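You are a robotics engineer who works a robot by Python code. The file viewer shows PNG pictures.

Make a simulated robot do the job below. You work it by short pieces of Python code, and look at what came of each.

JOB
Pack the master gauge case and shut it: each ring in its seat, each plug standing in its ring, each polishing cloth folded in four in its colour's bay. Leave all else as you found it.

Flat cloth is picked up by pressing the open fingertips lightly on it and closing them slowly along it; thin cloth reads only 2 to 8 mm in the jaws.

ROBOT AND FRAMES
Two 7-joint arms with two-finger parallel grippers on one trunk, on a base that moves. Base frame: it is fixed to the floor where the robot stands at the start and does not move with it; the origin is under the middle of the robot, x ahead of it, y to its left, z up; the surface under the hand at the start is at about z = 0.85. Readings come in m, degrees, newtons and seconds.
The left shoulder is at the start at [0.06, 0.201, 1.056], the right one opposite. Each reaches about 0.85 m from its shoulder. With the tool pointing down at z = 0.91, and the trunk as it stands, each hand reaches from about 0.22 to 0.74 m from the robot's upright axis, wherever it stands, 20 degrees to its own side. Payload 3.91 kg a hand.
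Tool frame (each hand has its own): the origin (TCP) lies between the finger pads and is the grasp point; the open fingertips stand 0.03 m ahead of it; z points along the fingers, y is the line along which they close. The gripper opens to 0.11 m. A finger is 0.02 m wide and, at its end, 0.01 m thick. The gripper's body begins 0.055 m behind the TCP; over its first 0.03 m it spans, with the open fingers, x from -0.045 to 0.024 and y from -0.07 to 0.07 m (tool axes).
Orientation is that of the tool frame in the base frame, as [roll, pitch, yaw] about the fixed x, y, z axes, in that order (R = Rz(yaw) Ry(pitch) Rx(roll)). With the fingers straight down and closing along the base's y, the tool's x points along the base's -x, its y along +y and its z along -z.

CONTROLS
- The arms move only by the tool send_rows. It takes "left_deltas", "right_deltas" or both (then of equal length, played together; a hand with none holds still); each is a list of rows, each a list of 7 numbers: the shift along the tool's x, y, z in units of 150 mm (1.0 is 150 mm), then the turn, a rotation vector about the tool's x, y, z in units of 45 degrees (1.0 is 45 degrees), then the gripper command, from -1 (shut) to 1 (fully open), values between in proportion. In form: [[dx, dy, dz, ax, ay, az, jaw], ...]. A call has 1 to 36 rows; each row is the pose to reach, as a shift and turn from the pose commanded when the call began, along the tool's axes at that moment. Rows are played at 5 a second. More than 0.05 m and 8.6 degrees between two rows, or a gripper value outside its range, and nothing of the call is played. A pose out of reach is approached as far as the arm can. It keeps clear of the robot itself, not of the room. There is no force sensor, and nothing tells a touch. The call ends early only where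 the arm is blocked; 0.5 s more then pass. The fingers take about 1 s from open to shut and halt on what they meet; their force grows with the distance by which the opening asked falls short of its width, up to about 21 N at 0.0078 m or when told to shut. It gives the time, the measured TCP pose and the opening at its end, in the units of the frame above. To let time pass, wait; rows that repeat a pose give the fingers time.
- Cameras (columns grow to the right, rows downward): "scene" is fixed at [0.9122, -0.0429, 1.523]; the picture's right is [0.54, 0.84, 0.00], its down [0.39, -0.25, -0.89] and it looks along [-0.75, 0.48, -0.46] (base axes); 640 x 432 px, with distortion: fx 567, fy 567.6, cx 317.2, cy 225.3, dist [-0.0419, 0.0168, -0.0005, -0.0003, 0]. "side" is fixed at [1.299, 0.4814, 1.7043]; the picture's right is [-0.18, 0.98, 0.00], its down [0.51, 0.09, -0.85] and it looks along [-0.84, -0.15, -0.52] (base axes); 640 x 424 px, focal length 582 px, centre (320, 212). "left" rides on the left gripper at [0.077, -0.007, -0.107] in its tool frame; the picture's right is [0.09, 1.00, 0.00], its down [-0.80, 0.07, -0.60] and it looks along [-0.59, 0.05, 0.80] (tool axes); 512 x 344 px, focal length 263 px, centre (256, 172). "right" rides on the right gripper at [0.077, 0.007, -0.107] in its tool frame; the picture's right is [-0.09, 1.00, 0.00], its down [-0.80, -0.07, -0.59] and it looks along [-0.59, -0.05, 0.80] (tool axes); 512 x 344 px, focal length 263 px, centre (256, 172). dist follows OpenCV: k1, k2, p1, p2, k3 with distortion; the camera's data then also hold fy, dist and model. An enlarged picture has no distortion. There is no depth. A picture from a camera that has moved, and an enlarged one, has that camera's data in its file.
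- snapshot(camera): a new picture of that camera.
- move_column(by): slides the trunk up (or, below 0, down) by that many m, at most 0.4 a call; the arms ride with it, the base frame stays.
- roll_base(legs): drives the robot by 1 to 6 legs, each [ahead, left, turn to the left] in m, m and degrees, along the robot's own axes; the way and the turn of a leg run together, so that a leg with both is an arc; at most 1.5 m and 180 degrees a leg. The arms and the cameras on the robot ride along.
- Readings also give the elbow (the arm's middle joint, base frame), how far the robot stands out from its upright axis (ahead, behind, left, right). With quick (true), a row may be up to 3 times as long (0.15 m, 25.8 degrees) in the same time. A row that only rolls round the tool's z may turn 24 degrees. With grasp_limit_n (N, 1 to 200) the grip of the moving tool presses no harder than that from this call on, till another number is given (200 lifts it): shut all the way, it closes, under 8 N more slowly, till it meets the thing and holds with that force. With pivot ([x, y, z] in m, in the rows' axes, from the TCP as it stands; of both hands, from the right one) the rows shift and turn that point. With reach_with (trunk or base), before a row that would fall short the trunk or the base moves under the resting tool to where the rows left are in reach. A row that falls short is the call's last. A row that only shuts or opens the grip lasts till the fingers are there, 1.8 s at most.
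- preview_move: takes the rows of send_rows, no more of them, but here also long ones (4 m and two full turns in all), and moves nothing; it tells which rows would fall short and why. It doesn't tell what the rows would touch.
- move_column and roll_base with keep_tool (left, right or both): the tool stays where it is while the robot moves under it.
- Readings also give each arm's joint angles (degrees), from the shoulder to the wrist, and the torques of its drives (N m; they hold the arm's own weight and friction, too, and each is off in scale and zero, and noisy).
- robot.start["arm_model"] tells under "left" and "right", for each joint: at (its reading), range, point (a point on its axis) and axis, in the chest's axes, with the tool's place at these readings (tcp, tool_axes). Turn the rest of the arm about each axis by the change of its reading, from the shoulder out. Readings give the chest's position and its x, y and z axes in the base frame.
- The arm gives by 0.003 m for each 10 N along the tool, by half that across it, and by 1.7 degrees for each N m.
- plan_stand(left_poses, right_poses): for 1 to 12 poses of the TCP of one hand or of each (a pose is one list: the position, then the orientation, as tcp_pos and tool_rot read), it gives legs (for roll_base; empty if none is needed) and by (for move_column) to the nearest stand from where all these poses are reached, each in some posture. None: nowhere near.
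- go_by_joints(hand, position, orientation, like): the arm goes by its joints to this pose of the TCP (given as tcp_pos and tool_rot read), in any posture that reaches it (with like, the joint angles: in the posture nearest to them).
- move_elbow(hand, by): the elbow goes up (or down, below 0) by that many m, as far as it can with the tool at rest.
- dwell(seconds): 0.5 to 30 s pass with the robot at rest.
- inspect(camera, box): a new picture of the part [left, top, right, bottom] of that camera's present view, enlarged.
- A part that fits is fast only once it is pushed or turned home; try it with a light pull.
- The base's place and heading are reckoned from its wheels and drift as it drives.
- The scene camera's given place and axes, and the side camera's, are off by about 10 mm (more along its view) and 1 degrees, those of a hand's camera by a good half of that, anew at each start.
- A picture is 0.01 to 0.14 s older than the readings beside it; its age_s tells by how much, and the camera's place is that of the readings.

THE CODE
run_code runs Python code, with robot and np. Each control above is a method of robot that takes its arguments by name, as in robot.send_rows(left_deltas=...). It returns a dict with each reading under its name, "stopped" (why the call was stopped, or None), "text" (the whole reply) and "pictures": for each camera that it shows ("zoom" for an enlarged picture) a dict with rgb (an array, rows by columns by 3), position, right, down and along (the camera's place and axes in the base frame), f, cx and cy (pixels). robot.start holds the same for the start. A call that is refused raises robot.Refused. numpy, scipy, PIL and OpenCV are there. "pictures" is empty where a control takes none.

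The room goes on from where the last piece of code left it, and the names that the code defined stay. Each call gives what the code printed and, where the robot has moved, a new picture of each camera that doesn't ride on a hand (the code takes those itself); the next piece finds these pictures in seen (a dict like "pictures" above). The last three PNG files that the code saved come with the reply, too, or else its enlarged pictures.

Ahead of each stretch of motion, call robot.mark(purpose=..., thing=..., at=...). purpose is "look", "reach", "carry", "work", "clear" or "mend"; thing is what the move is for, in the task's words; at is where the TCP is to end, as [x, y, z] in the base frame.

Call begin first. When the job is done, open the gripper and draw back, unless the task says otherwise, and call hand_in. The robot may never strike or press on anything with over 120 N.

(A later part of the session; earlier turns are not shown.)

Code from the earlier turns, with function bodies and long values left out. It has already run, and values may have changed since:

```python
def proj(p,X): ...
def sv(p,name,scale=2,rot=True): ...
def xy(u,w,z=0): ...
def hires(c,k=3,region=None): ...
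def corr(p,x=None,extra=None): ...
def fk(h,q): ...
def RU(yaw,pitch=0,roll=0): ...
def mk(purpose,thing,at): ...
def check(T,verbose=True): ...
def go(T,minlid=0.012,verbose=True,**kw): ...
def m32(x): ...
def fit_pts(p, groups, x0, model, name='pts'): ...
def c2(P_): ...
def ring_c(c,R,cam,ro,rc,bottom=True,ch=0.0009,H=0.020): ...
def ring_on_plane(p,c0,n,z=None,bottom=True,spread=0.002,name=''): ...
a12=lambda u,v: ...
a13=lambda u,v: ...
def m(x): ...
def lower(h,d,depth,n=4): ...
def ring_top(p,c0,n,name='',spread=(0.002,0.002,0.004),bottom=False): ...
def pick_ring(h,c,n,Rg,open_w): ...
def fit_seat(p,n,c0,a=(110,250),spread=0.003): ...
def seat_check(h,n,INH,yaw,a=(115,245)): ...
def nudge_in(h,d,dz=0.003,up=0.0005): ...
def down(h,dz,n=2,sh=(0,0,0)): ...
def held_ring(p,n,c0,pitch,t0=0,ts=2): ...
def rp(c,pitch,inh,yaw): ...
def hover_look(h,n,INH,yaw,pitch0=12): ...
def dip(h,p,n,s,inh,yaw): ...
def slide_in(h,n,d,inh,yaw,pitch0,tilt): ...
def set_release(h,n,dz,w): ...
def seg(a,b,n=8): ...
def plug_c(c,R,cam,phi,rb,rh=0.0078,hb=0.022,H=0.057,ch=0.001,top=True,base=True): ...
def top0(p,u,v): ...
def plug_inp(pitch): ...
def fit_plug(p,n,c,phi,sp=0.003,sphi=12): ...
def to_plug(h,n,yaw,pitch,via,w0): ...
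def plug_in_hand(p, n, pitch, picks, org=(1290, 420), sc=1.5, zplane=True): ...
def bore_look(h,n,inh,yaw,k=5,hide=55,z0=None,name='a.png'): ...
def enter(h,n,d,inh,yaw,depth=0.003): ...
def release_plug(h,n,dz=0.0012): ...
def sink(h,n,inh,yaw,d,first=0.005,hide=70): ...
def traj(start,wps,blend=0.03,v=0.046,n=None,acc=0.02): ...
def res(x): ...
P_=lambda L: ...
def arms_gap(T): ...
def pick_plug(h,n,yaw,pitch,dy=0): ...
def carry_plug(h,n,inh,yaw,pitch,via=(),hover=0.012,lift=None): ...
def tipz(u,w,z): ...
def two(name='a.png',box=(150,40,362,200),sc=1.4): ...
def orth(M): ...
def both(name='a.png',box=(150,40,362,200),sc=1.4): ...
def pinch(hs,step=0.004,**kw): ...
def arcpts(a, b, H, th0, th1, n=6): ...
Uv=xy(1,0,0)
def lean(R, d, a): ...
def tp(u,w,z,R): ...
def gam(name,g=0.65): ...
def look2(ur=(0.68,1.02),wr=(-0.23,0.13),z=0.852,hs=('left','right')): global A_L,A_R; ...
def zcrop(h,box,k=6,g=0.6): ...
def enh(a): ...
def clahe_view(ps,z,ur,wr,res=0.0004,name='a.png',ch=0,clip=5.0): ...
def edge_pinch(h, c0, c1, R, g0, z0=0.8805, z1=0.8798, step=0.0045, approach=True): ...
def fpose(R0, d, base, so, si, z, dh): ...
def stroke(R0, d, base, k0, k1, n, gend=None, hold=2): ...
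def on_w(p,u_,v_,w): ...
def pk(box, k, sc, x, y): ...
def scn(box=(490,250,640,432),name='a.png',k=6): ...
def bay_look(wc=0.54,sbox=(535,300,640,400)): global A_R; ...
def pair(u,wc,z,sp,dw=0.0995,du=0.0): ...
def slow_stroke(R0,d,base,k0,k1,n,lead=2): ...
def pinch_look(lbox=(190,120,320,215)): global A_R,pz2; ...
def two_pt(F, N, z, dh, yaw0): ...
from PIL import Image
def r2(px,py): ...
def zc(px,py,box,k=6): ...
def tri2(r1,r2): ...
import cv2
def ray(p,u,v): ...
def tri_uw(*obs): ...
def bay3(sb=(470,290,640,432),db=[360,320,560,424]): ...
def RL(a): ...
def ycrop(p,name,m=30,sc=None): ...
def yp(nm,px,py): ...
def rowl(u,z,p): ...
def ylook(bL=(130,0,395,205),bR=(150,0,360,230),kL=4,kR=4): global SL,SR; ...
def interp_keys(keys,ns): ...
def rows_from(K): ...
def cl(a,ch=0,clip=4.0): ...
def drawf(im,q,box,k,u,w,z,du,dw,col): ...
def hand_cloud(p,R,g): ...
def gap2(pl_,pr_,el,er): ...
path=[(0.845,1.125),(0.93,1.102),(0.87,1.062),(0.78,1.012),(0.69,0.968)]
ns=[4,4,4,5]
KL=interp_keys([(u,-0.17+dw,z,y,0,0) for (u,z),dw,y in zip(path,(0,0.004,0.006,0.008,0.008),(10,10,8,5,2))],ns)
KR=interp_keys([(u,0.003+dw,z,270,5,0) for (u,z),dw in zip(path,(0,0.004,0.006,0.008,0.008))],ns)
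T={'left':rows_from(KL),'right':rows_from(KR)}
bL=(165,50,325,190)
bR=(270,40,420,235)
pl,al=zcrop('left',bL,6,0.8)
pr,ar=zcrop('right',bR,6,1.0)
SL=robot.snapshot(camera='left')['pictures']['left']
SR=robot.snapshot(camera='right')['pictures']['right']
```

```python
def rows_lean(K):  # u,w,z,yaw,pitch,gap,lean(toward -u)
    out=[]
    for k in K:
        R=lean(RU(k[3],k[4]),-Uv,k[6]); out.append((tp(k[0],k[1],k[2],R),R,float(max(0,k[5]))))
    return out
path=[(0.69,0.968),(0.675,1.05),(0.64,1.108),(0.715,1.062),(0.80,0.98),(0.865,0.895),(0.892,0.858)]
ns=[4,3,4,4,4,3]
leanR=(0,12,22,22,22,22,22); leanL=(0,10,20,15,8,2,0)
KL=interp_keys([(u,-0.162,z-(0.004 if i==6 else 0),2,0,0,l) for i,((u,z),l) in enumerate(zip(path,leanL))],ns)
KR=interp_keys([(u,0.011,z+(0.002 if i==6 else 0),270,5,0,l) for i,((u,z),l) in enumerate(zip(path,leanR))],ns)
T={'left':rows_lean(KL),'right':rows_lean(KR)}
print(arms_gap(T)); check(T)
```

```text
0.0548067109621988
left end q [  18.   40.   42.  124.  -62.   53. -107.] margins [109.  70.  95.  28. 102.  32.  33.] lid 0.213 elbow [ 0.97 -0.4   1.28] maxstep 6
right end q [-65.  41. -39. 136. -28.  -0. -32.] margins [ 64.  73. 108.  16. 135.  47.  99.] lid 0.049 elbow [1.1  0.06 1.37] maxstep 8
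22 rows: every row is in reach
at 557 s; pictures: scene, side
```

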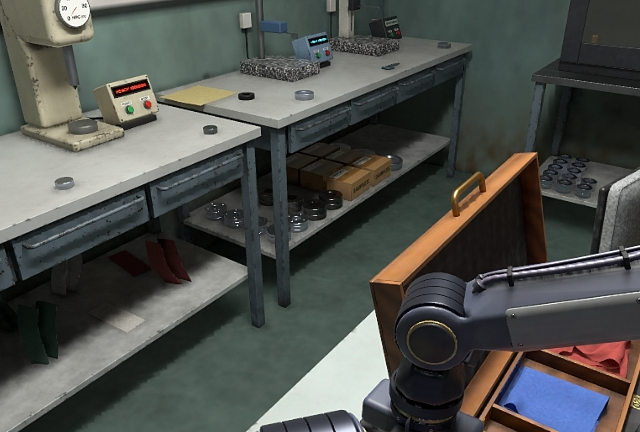

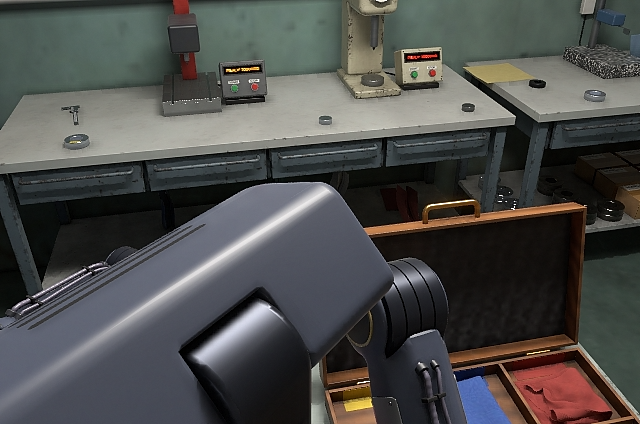

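```python
leanR=(0,12,22,20,16,12,10)
KL=interp_keys([(u,-0.162,z,2,0,0,l) for i,((u,z),l) in enumerate(zip(path,leanL))],ns)
KR=interp_keys([(u,0.011,z+(0.004 if i==6 else 0),270,5,0,l) for i,((u,z),l) in enumerate(zip(path,leanR))],ns)
T={'left':rows_lean(KL),'right':rows_lean(KR)}
mk('work','yellow polishing cloth',T['left'][-1][0])
go(T)
look2(ur=(0.60,0.96),wr=(-0.30,0.10))
```

```text
left end q [  18.   39.   43.  124.  -61.   53. -108.] margins [109.  70.  95.  28. 103.  32.  33.] lid 0.213 elbow [ 0.98 -0.4   1.28] maxstep 6
right end q [-47.  35. -23. 128. -16.  18. -50.] margins [ 82.  73. 124.  24. 148.  47.  99.] lid 0.049 elbow [1.06 0.12 1.36] maxstep 7
22 rows: every row is in reach
t=562.2 stopped=None
 left pos [0.8881, 0.1837, 0.8891] rot [-179.9, 0.1, -156.0] gap 0.0023 err_mm [ 0.4 -0.2  1.1] 0.1deg q [18.0, 38.6, 42.6, 124.3, -60.1, 53.1, -107.9]
 right pos [0.827, 0.3486, 0.8923] rot [-169.9, 4.8, 112.9] gap 0.0018 err_mm [ 0.2 -0.1  0.9] 0.1deg q [-47.4, 34.8, -23.3, 127.6, -14.8, 18.4, -51.4]
at 562 s; pictures: scene, side, b.png, c.png, a.png
```

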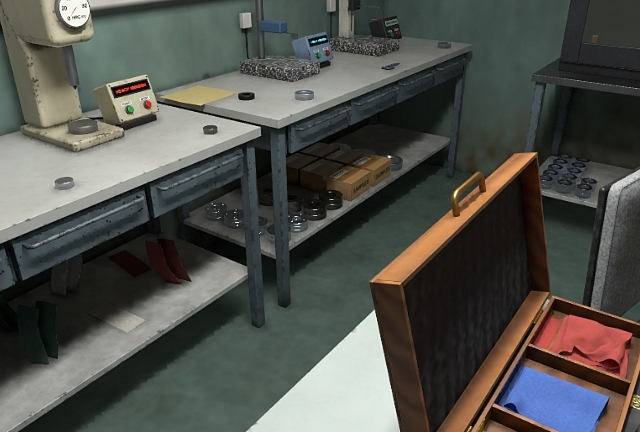

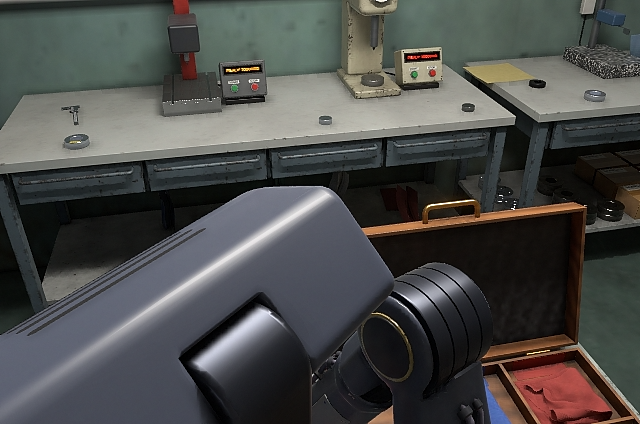

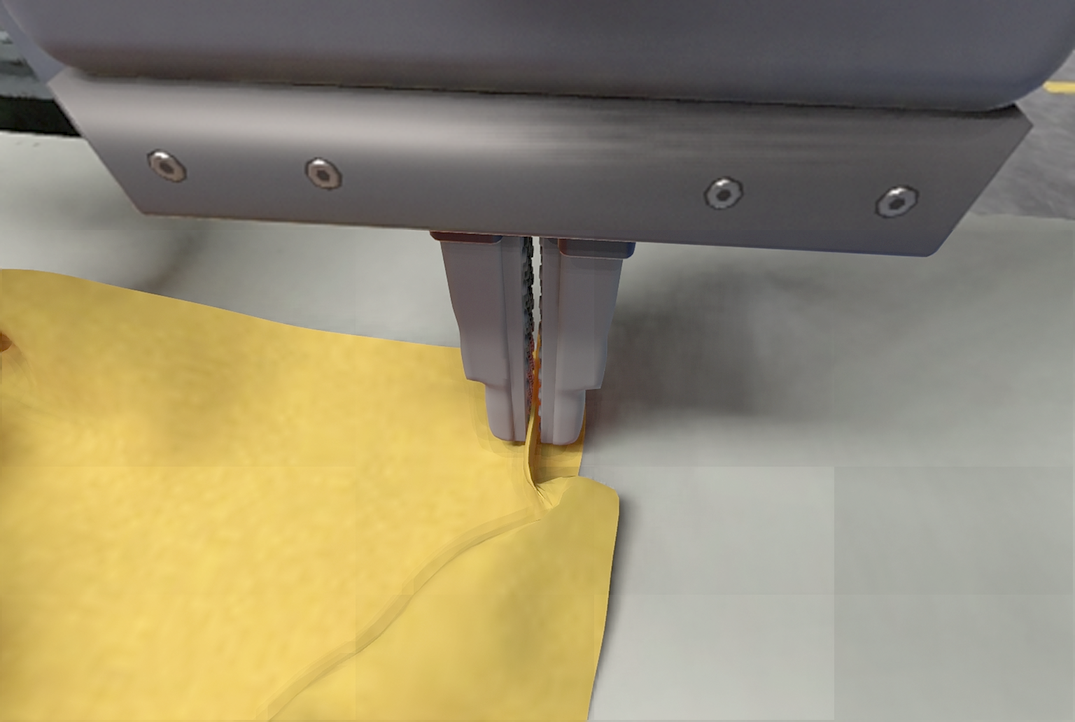

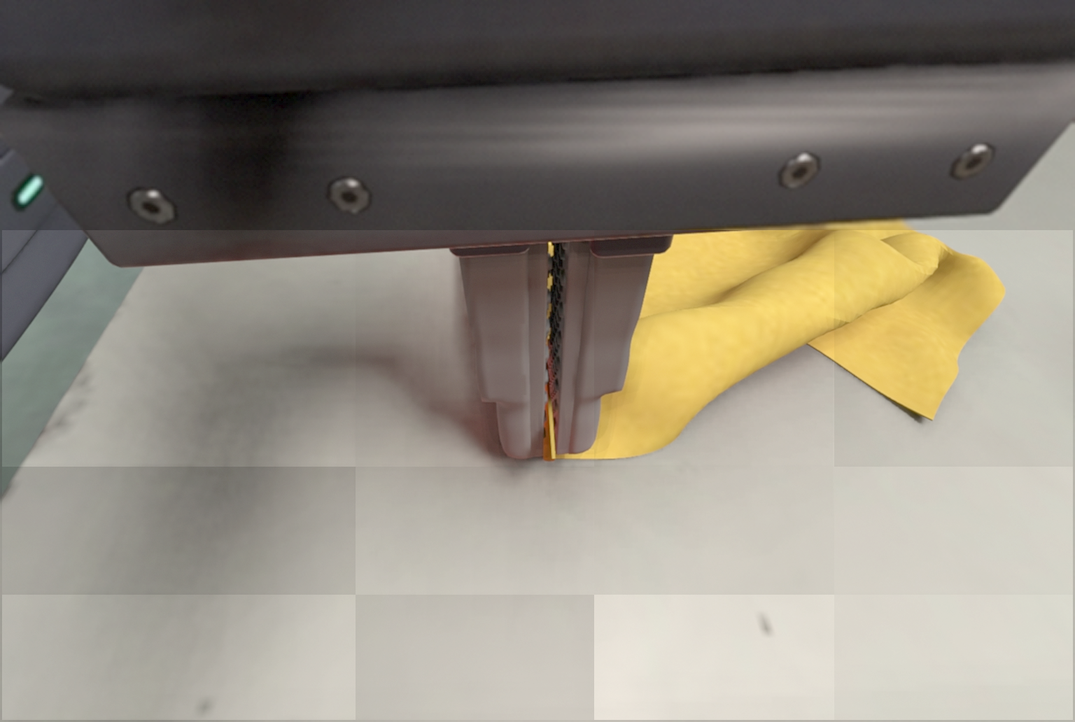

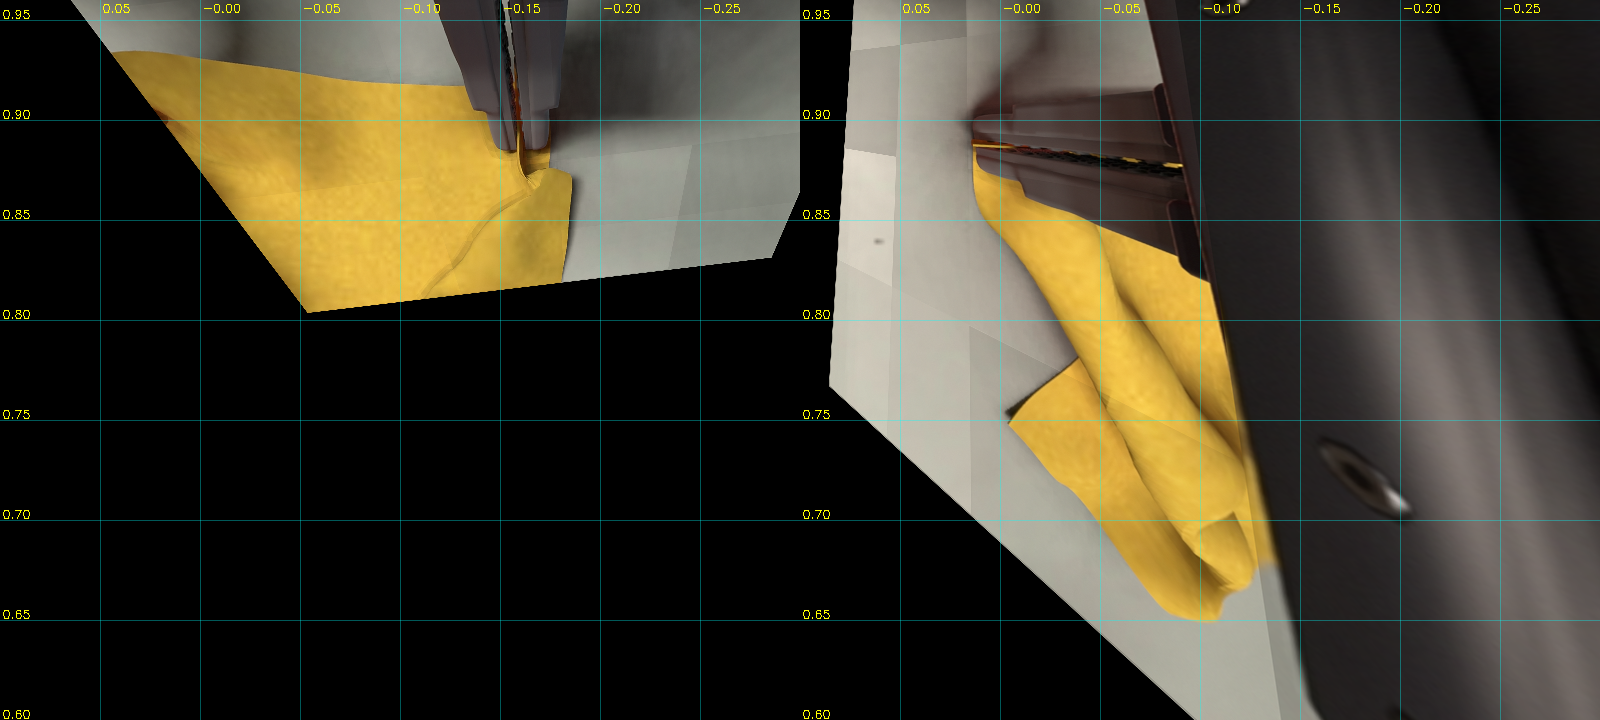

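```python
KL=[(0.892,-0.162,0.8535,2,0,0,0),(0.892,-0.162,0.8505,2,0,0,0)]
gs=(0.012,0.024,0.036,0.048,0.06,0.066,0.066,0.066); ws=(0,0.002,0.008,0.014,0.020,0.026,0.031,0.033)
KL+=[(0.892,-0.162-w_,0.8505,2,0,g,0) for g,w_ in zip(gs,ws)]
KR=[(0.892,0.011,0.860,270,5,0,10)]*8+[(0.892,0.011,0.8605,270,5,0.012,10),(0.892,0.011,0.861,270,5,0.012,10)]
T={'left':rows_lean(KL),'right':rows_lean(KR)}
mk('work','yellow polishing cloth',T['left'][-1][0])
go(T,verbose=False)
pl=hires('left',2); pr=hires('right',2)
sv(pl,'a.png',1); sv(pr,'b.png',1)
```

```text
t=564.9 stopped=None
 left pos [0.9006, 0.1523, 0.8813] rot [180.0, 0.2, -156.0] gap 0.0663 err_mm [ 0.5 -1.   0.8] 0.2deg q [24.8, 36.8, 42.9, 125.8, -61.3, 51.6, -112.9]
 right pos [0.8266, 0.3477, 0.8898] rot [-170.0, 4.8, 112.9] gap 0.0117 err_mm [-0.2 -1.  -0.6] 0.1deg q [-47.2, 35.2, -23.1, 127.4, -14.8, 18.3, -51.4]
at 565 s; pictures: scene, side, a.png, b.png
```

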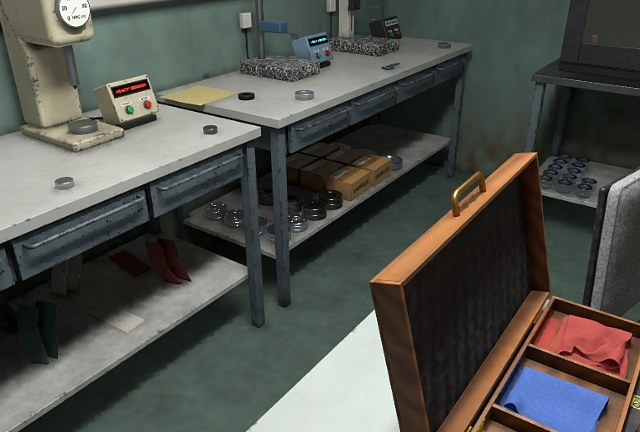

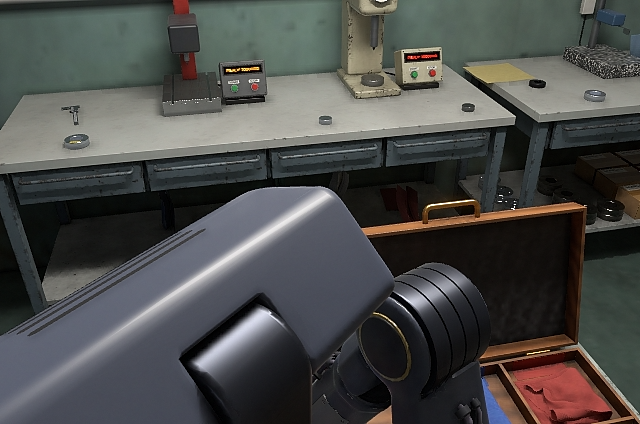

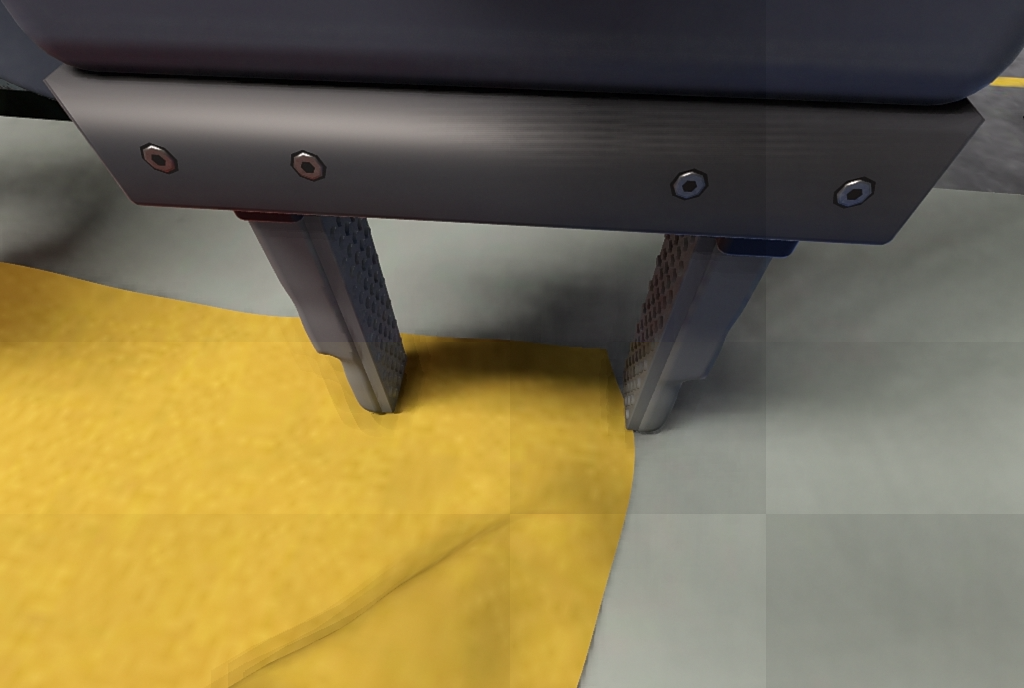

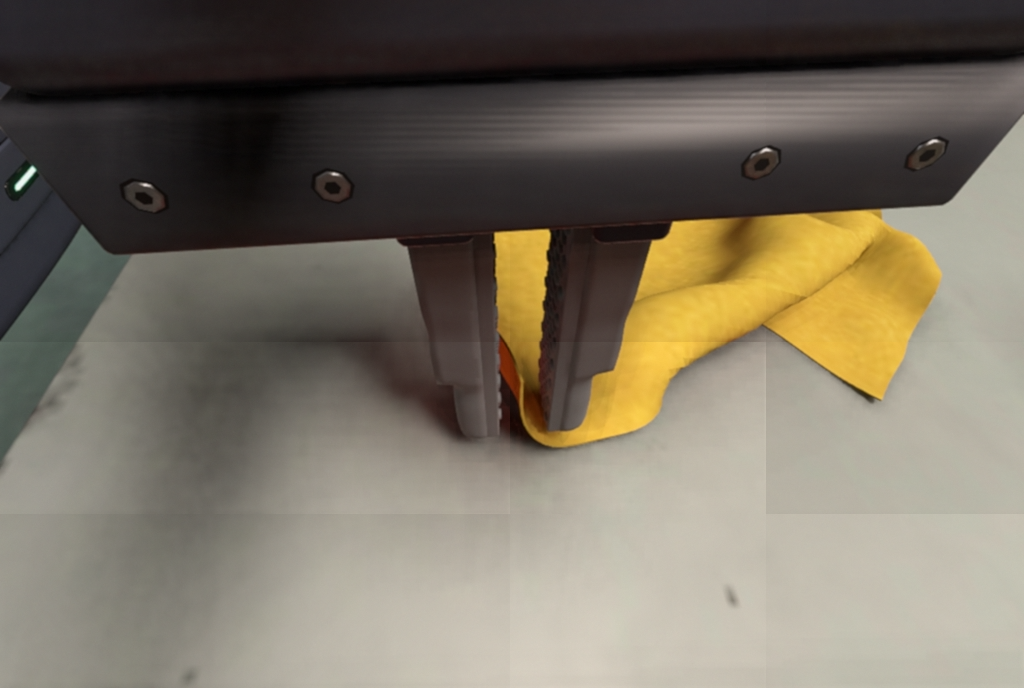

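```python
KR=interp_keys([(0.892,0.011,0.861,270,5,0.012,10),(0.912,0.013,0.876,270,5,0.012,8),(0.91,0.014,0.92,270,5,0.03,4),(0.76,0.01,0.96,270,5,0.045,0)],[3,2,7])
KL=interp_keys([(0.892,-0.195,0.8505,2,0,0.066,0),(0.892,-0.197,0.885,4,0,0.066,0),(0.875,-0.20,0.96,80,0,0.066,0),(0.86,-0.20,0.98,180,0,0.066,0)],[2,11,14])
T={'left':rows_lean(KL),'right':rows_lean(KR)}
T['right']+= [T['right'][-1]]*(len(KL)-len(KR))
print(np.abs(np.diff(KL[:,3])).max(), arms_gap(T)); check(T)
```

```text
8.704106315695448 0.08324064533894804
left end q [  5.  17.  25. 112. -29.  63.  37.] margins [102.  84.  99.  27. 106.  52.  56.] lid 0.308 elbow [ 1.08 -0.37  1.36] maxstep 7
right end q [-33.  39. -17.  87.  -4.  60. -70.] margins [ 80.  79. 124.  22. 149.  55. 102.] lid 0.090 elbow [1.01 0.14 1.34] maxstep 8
27 rows: every row is in reach
at 565 s; pictures: scene, side
```

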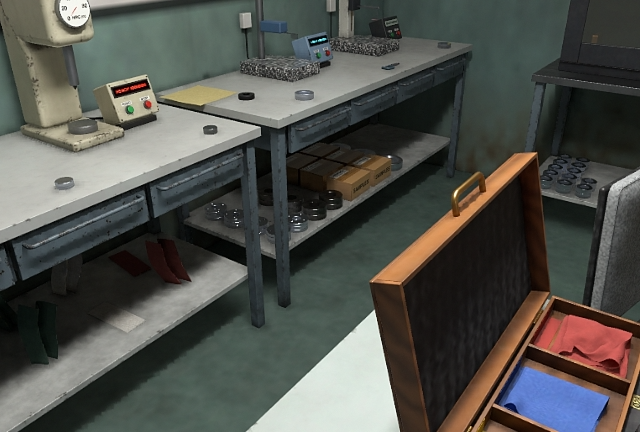

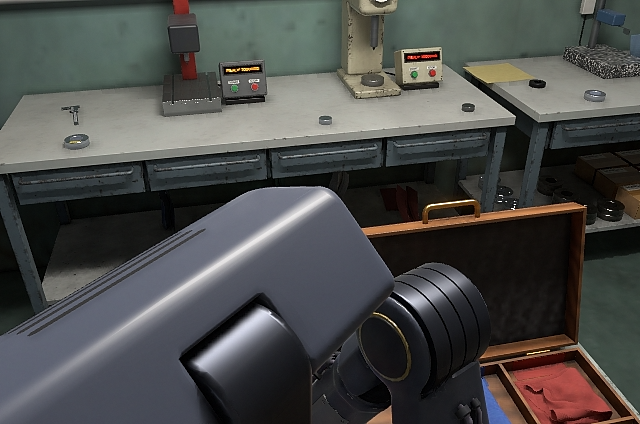

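```python
KL=interp_keys([(0.892,-0.195,0.8505,2,0,0.066,0),(0.892,-0.197,0.885,6,0,0.066,0),(0.885,-0.20,0.95,62,0,0.066,0),(0.87,-0.20,0.98,150,0,0.066,0)],[2,8,12])
KL[2:,3]=np.linspace(6,150,len(KL)-1)[1:]
T={'left':rows_lean(KL),'right':rows_lean(KR)}
T['right']+= [T['right'][-1]]*(len(KL)-len(KR))
mk('reach','yellow polishing cloth',T['right'][-1][0])
print(np.abs(np.diff(KL[:,3])).max()); go(T,verbose=False)
look2(ur=(0.60,0.96),wr=(-0.30,0.10))
```

```text
7.200000000000017
t=569.7 stopped=None
 left pos [0.8811, 0.1396, 1.01] rot [-179.8, 0.0, -7.8] gap 0.0665 err_mm [-0.5 -0.9  0. ] 0.3deg q [9.0, 15.7, 29.8, 114.1, -29.9, 63.1, 8.2]
 right pos [0.6992, 0.2984, 0.9902] rot [179.7, 4.9, 111.9] gap 0.0451 err_mm [-0.7  2.   0.3] 0.3deg q [-33.1, 39.0, -16.9, 87.5, -4.2, 60.2, -69.8]
at 570 s; pictures: scene, side, b.png, c.png, a.png
```

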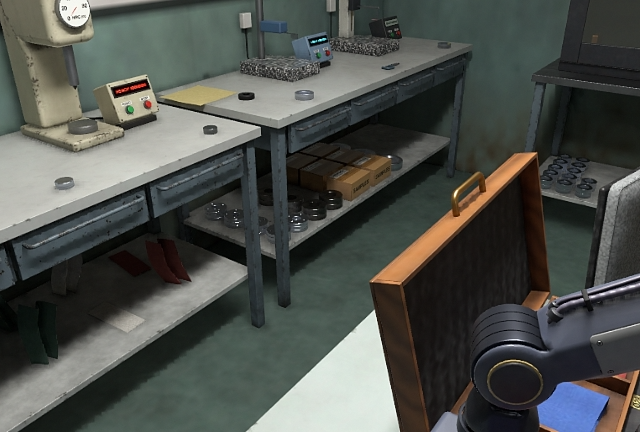

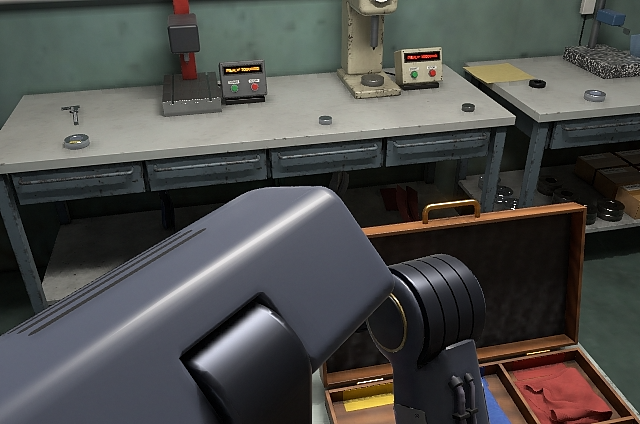

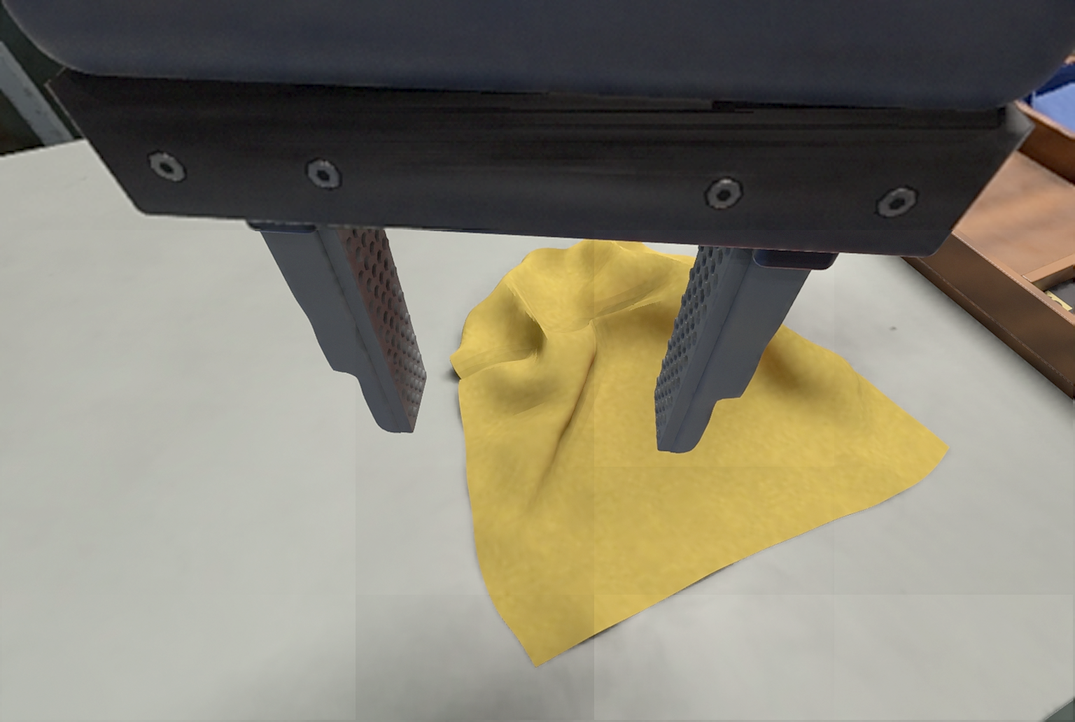

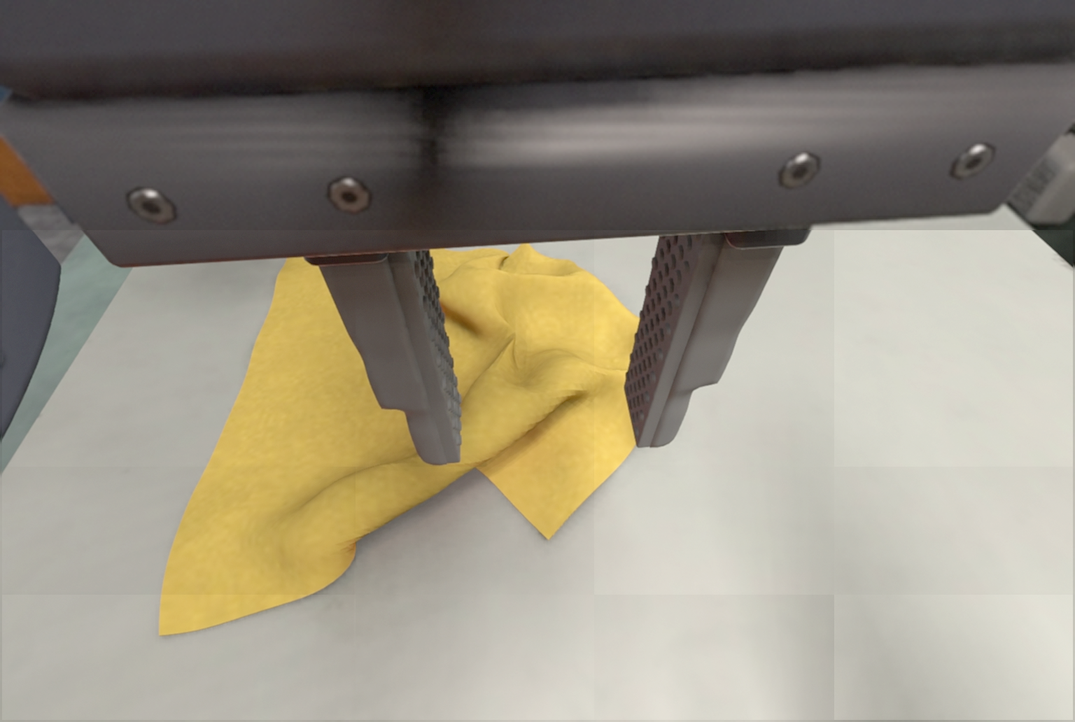

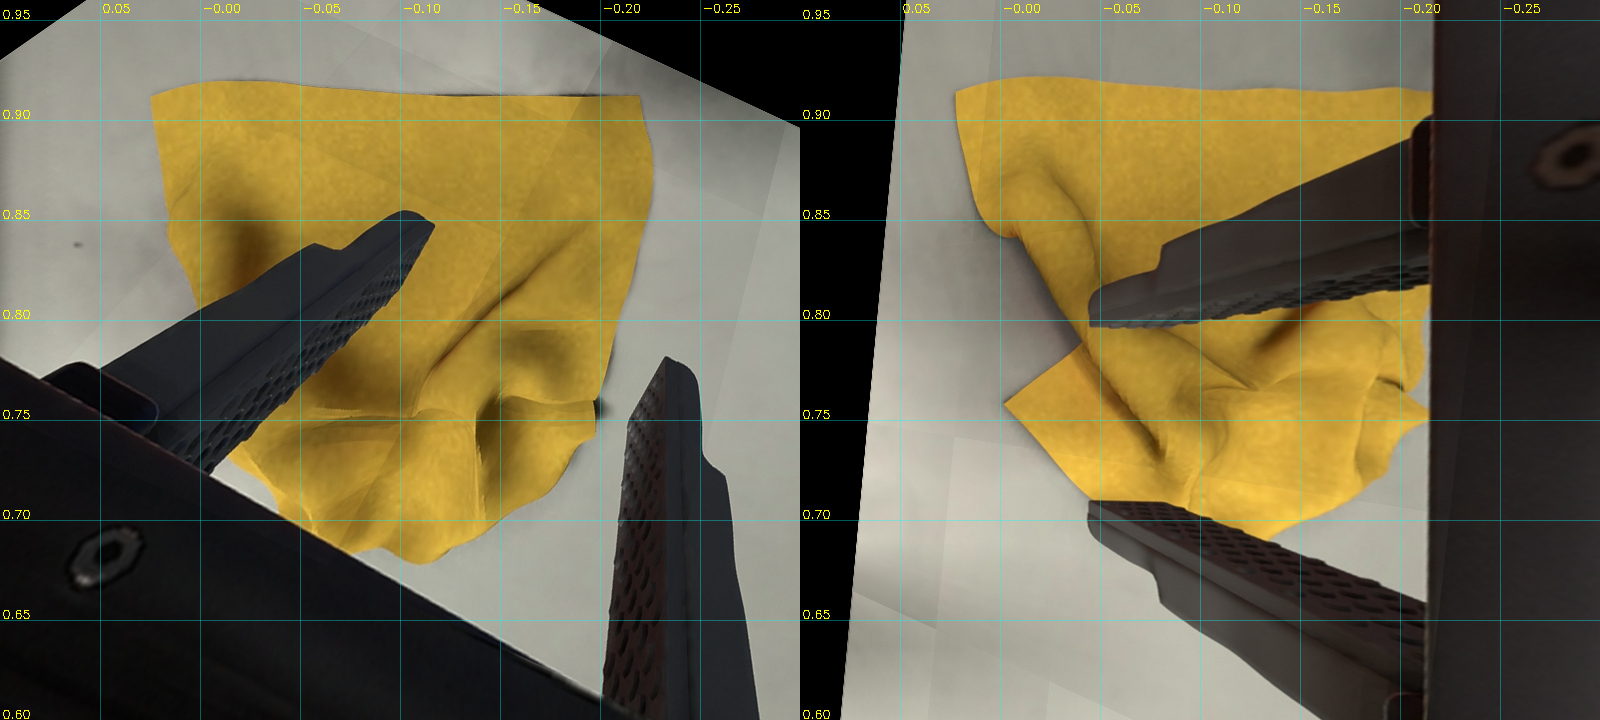

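```python
bL=(195,130,320,235); bR=(195,70,330,235)
pl,al=zcrop('left',bL,6,1.0); pr,ar=zcrop('right',bR,6,1.0)
al2=cv2.resize(al,None,fx=1.5,fy=1.5,interpolation=cv2.INTER_CUBIC)
Image.fromarray(al2).save('a.png'); Image.fromarray(cl(ar,1)).save('b.png'); Image.fromarray(cl(al2,1)).save('c.png')
SL=robot.snapshot(camera='left')['pictures']['left']; SL['cam']='left'
SR=robot.snapshot(camera='right')['pictures']['right']; SR['cam']='right'
```

```text
at 570 s; pictures: a.png, b.png, c.png
```

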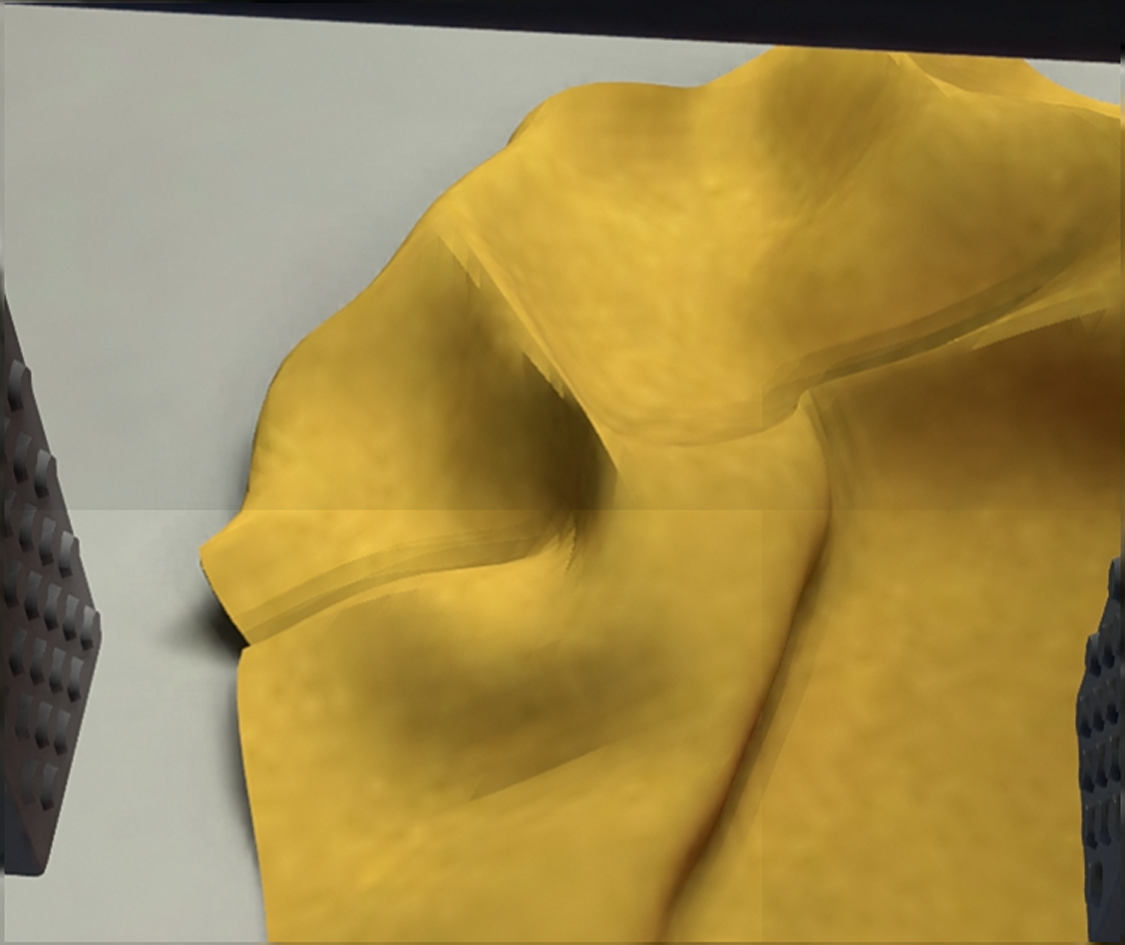

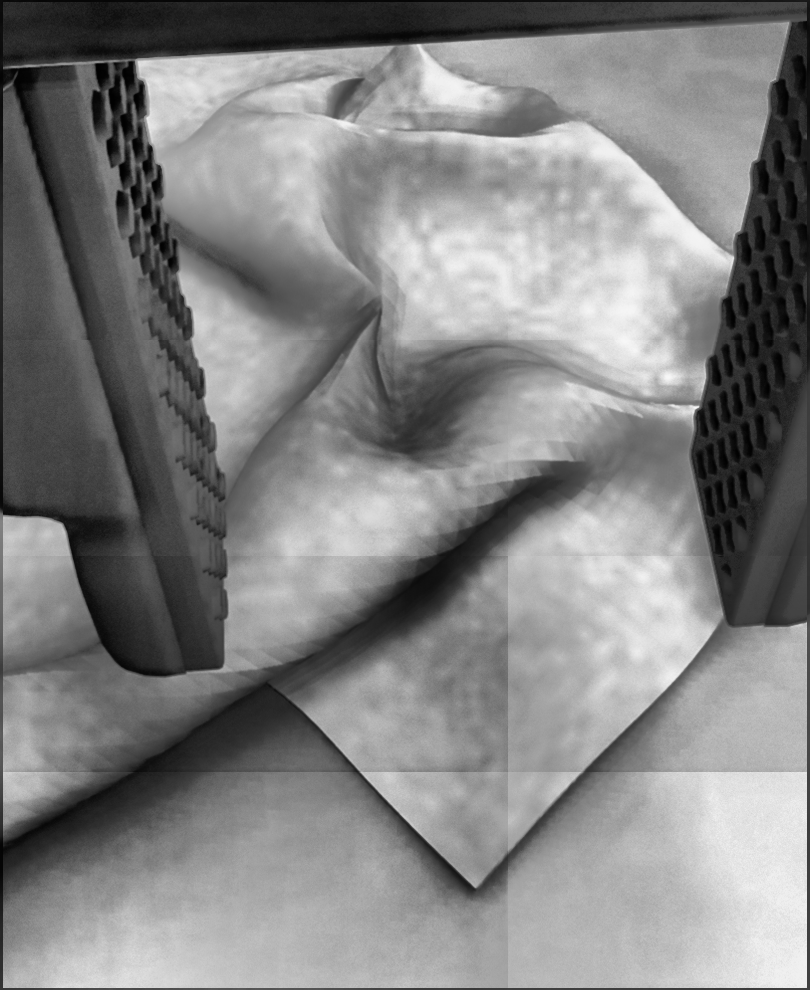

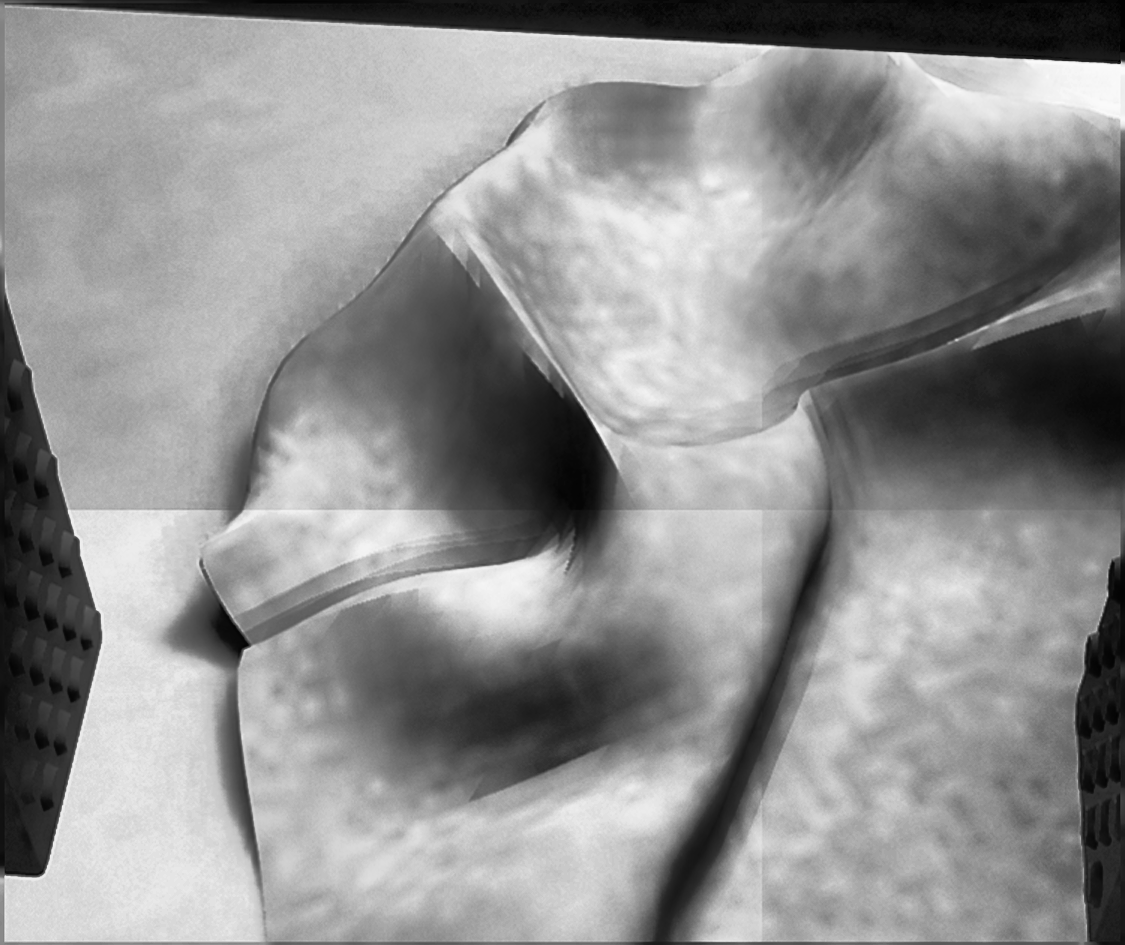

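```python
g0=0.045
KL=interp_keys([(0.87,-0.20,0.98,150,0,0.066,0),(0.877,-0.202,0.93,108,0,g0,0),(0.8765,-0.202,0.885,90,0,g0,0)],[6,4])
KR=interp_keys([(0.76,0.01,0.96,270,5,0.045,0),(0.86,0.003,0.93,275,1,g0,0),(0.8835,0.001,0.885,278,0,g0,0)],[6,4])
T={'left':rows_lean(KL),'right':rows_lean(KR)}
mk('reach','yellow polishing cloth',xy(0.8765,-0.202,0.8795))
print(np.abs(np.diff(KL[:,3])).max(),arms_gap(T)); go(T)
def foot(h,box,k,u,w,yaw,g,z=0.852):
    p,a=zcrop(h,box,k,0.85); s=robot.snapshot(camera=h)['pictures'][h]; s['cam']=h; q=corr(s)
    R=RU(yaw); a=np.ascontiguousarray(a)
    for sg in (-1,1):
        P=[xy(u,w,z)+R[:,1]*sg*(g/2+b)+R[:,0]*c for b,c in ((0,-0.01),(0.007,-0.01),(0.007,0.01),(0,0.01))]
        px=np.array([proj(q,X) for X in P]); px=np.stack([(box[2]-px[:,0])*k,(box[3]-px[:,1])*k],1)
        cv2.polylines(a,[px.astype(np.int32)],True,(0,0,255),1)
    return s,a
bF=(170,60,350,190)
SL,al=foot('left',bF,5,0.8765,-0.202,90,g0); SR,ar=foot('right',bF,5,0.8835,0.001,278,g0)
Image.fromarray(al).save('a.png'); Image.fromarray(ar).save('b.png')
```

```text
7.780555555555537 0.08158859691419873
left end q [ 16.  29.  33. 122. -47.  50. -38.] margins [113.  89. 113.  30. 117.  53. 134.] lid 0.312 elbow [ 1.02 -0.39  1.32] maxstep 7
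right end q [-44.  37. -18. 115. -11.  40. -62.] margins [ 85.  81. 129.  37. 153.  57. 104.] lid 0.107 elbow [1.04 0.12 1.36] maxstep 4
10 rows: every row is in reach
t=572.2 stopped=None
 left pos [0.8898, 0.1409, 0.9146] rot [-179.8, 0.3, -68.0] gap 0.0454 err_mm [ 1.5 -0.2 -0.4] 0.4deg q [16.8, 28.4, 33.3, 121.9, -47.2, 50.3, -38.4]
 right pos [0.818, 0.3321, 0.9168] rot [179.9, 0.0, 120.2] gap 0.0451 err_mm [-0.8  0.2  1.8] 0.2deg q [-43.9, 36.1, -17.8, 115.1, -11.1, 40.4, -61.9]
at 572 s; pictures: scene, side, a.png, b.png
```

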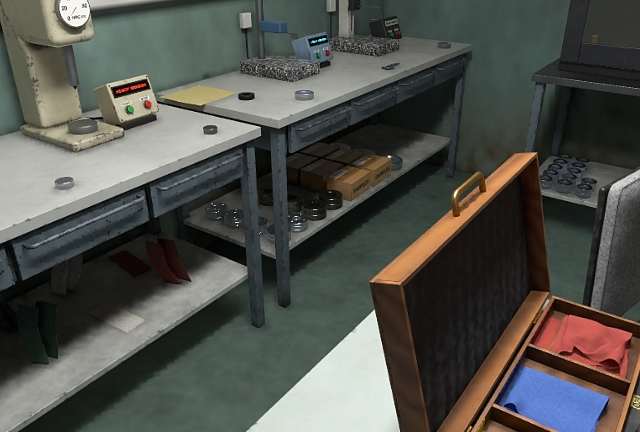

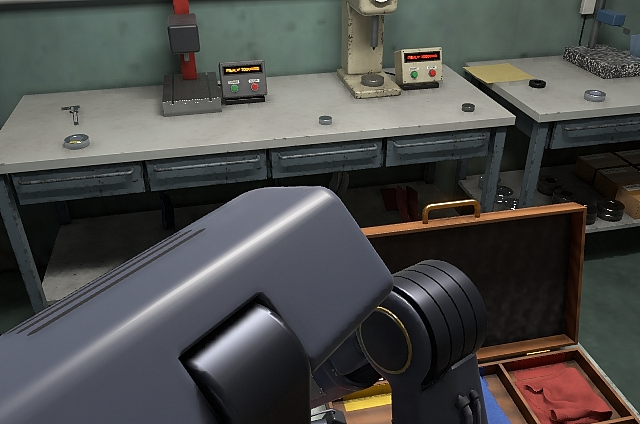

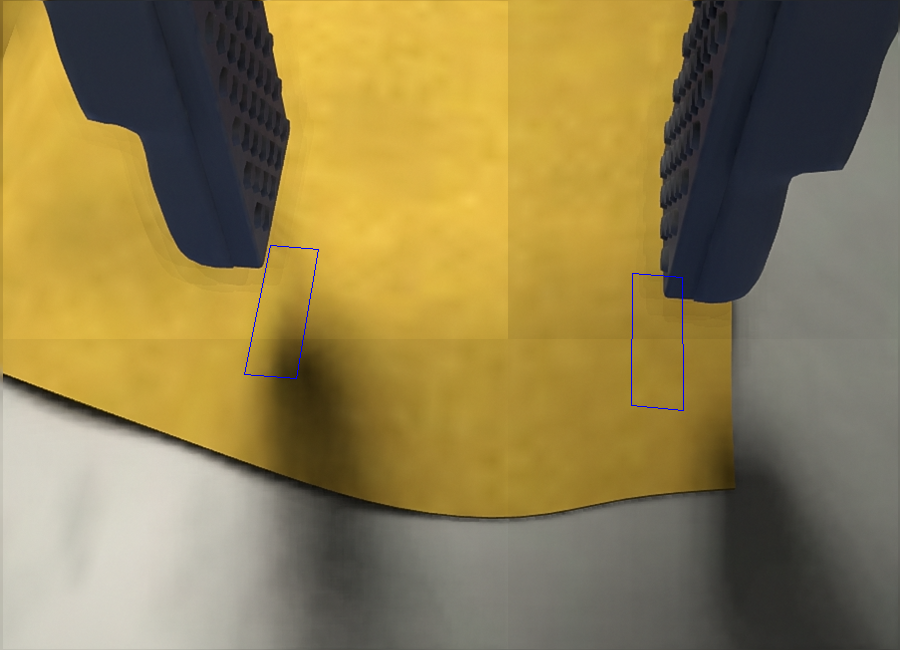

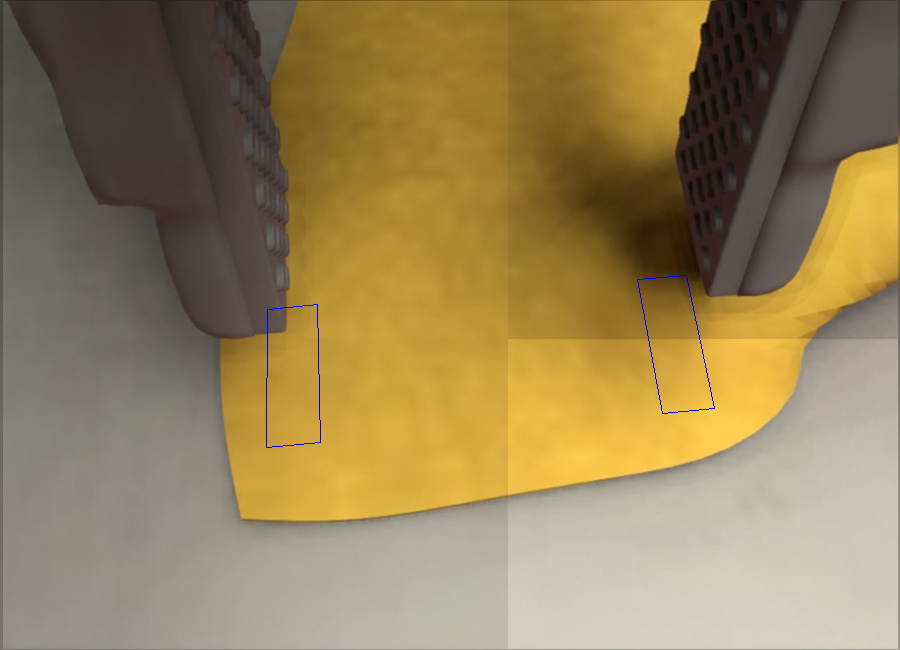

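```python
KL=interp_keys([(0.8765,-0.202,0.885,90,0,g0,0),(0.8765,-0.204,0.8493,90,0,g0,0)],[1]); 
zs=(0.872,0.859,0.852,0.8493)
T={'left':rows_lean([(0.8765,-0.2035,z,90,0,g0,0) for z in zs]),'right':rows_lean([(0.8835,0.002,z,278,0,g0,0) for z in zs])}
go(T,verbose=False)
pinch(['left','right'])
pl,al=zcrop('left',bF,5,0.85); pr,ar=zcrop('right',bF,5,0.85)
Image.fromarray(al).save('a.png'); Image.fromarray(ar).save('b.png')
```

```text
t=573.8 stopped=None
 left pos [0.8895, 0.1396, 0.8807] rot [-179.9, 0.1, -67.9] gap 0.0454 err_mm [ 0.6 -0.1  1.4] 0.2deg q [15.4, 33.0, 29.1, 123.1, -53.5, 45.7, -33.8]
 right pos [0.8179, 0.3316, 0.8818] rot [-180.0, -0.1, 120.2] gap 0.0355 err_mm [-0.5 -1.2  2.5] 0.2deg q [-42.0, 41.2, -17.5, 116.1, -11.5, 34.0, -61.7]
t=579.6 stopped=None
 left pos [0.8892, 0.1399, 0.8807] rot [180.0, 0.1, -68.1] gap 0.0024 err_mm [0.3 0.2 1.4] 0.1deg q [15.3, 33.0, 29.1, 123.1, -53.6, 45.6, -33.9]
 right pos [0.818, 0.3313, 0.8817] rot [180.0, -0.1, 120.2] gap 0.0022 err_mm [-0.4 -1.5  2.4] 0.2deg q [-42.0, 41.3, -17.4, 115.9, -11.6, 34.2, -61.6]
left [-3.45, -5.98, 2.64, -2.03, -0.18, -0.11, 0.0]
right [-3.27, -7.02, 0.9, -1.91, 0.05, -0.24, -0.02]
at 580 s; pictures: scene, side, a.png, b.png
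```

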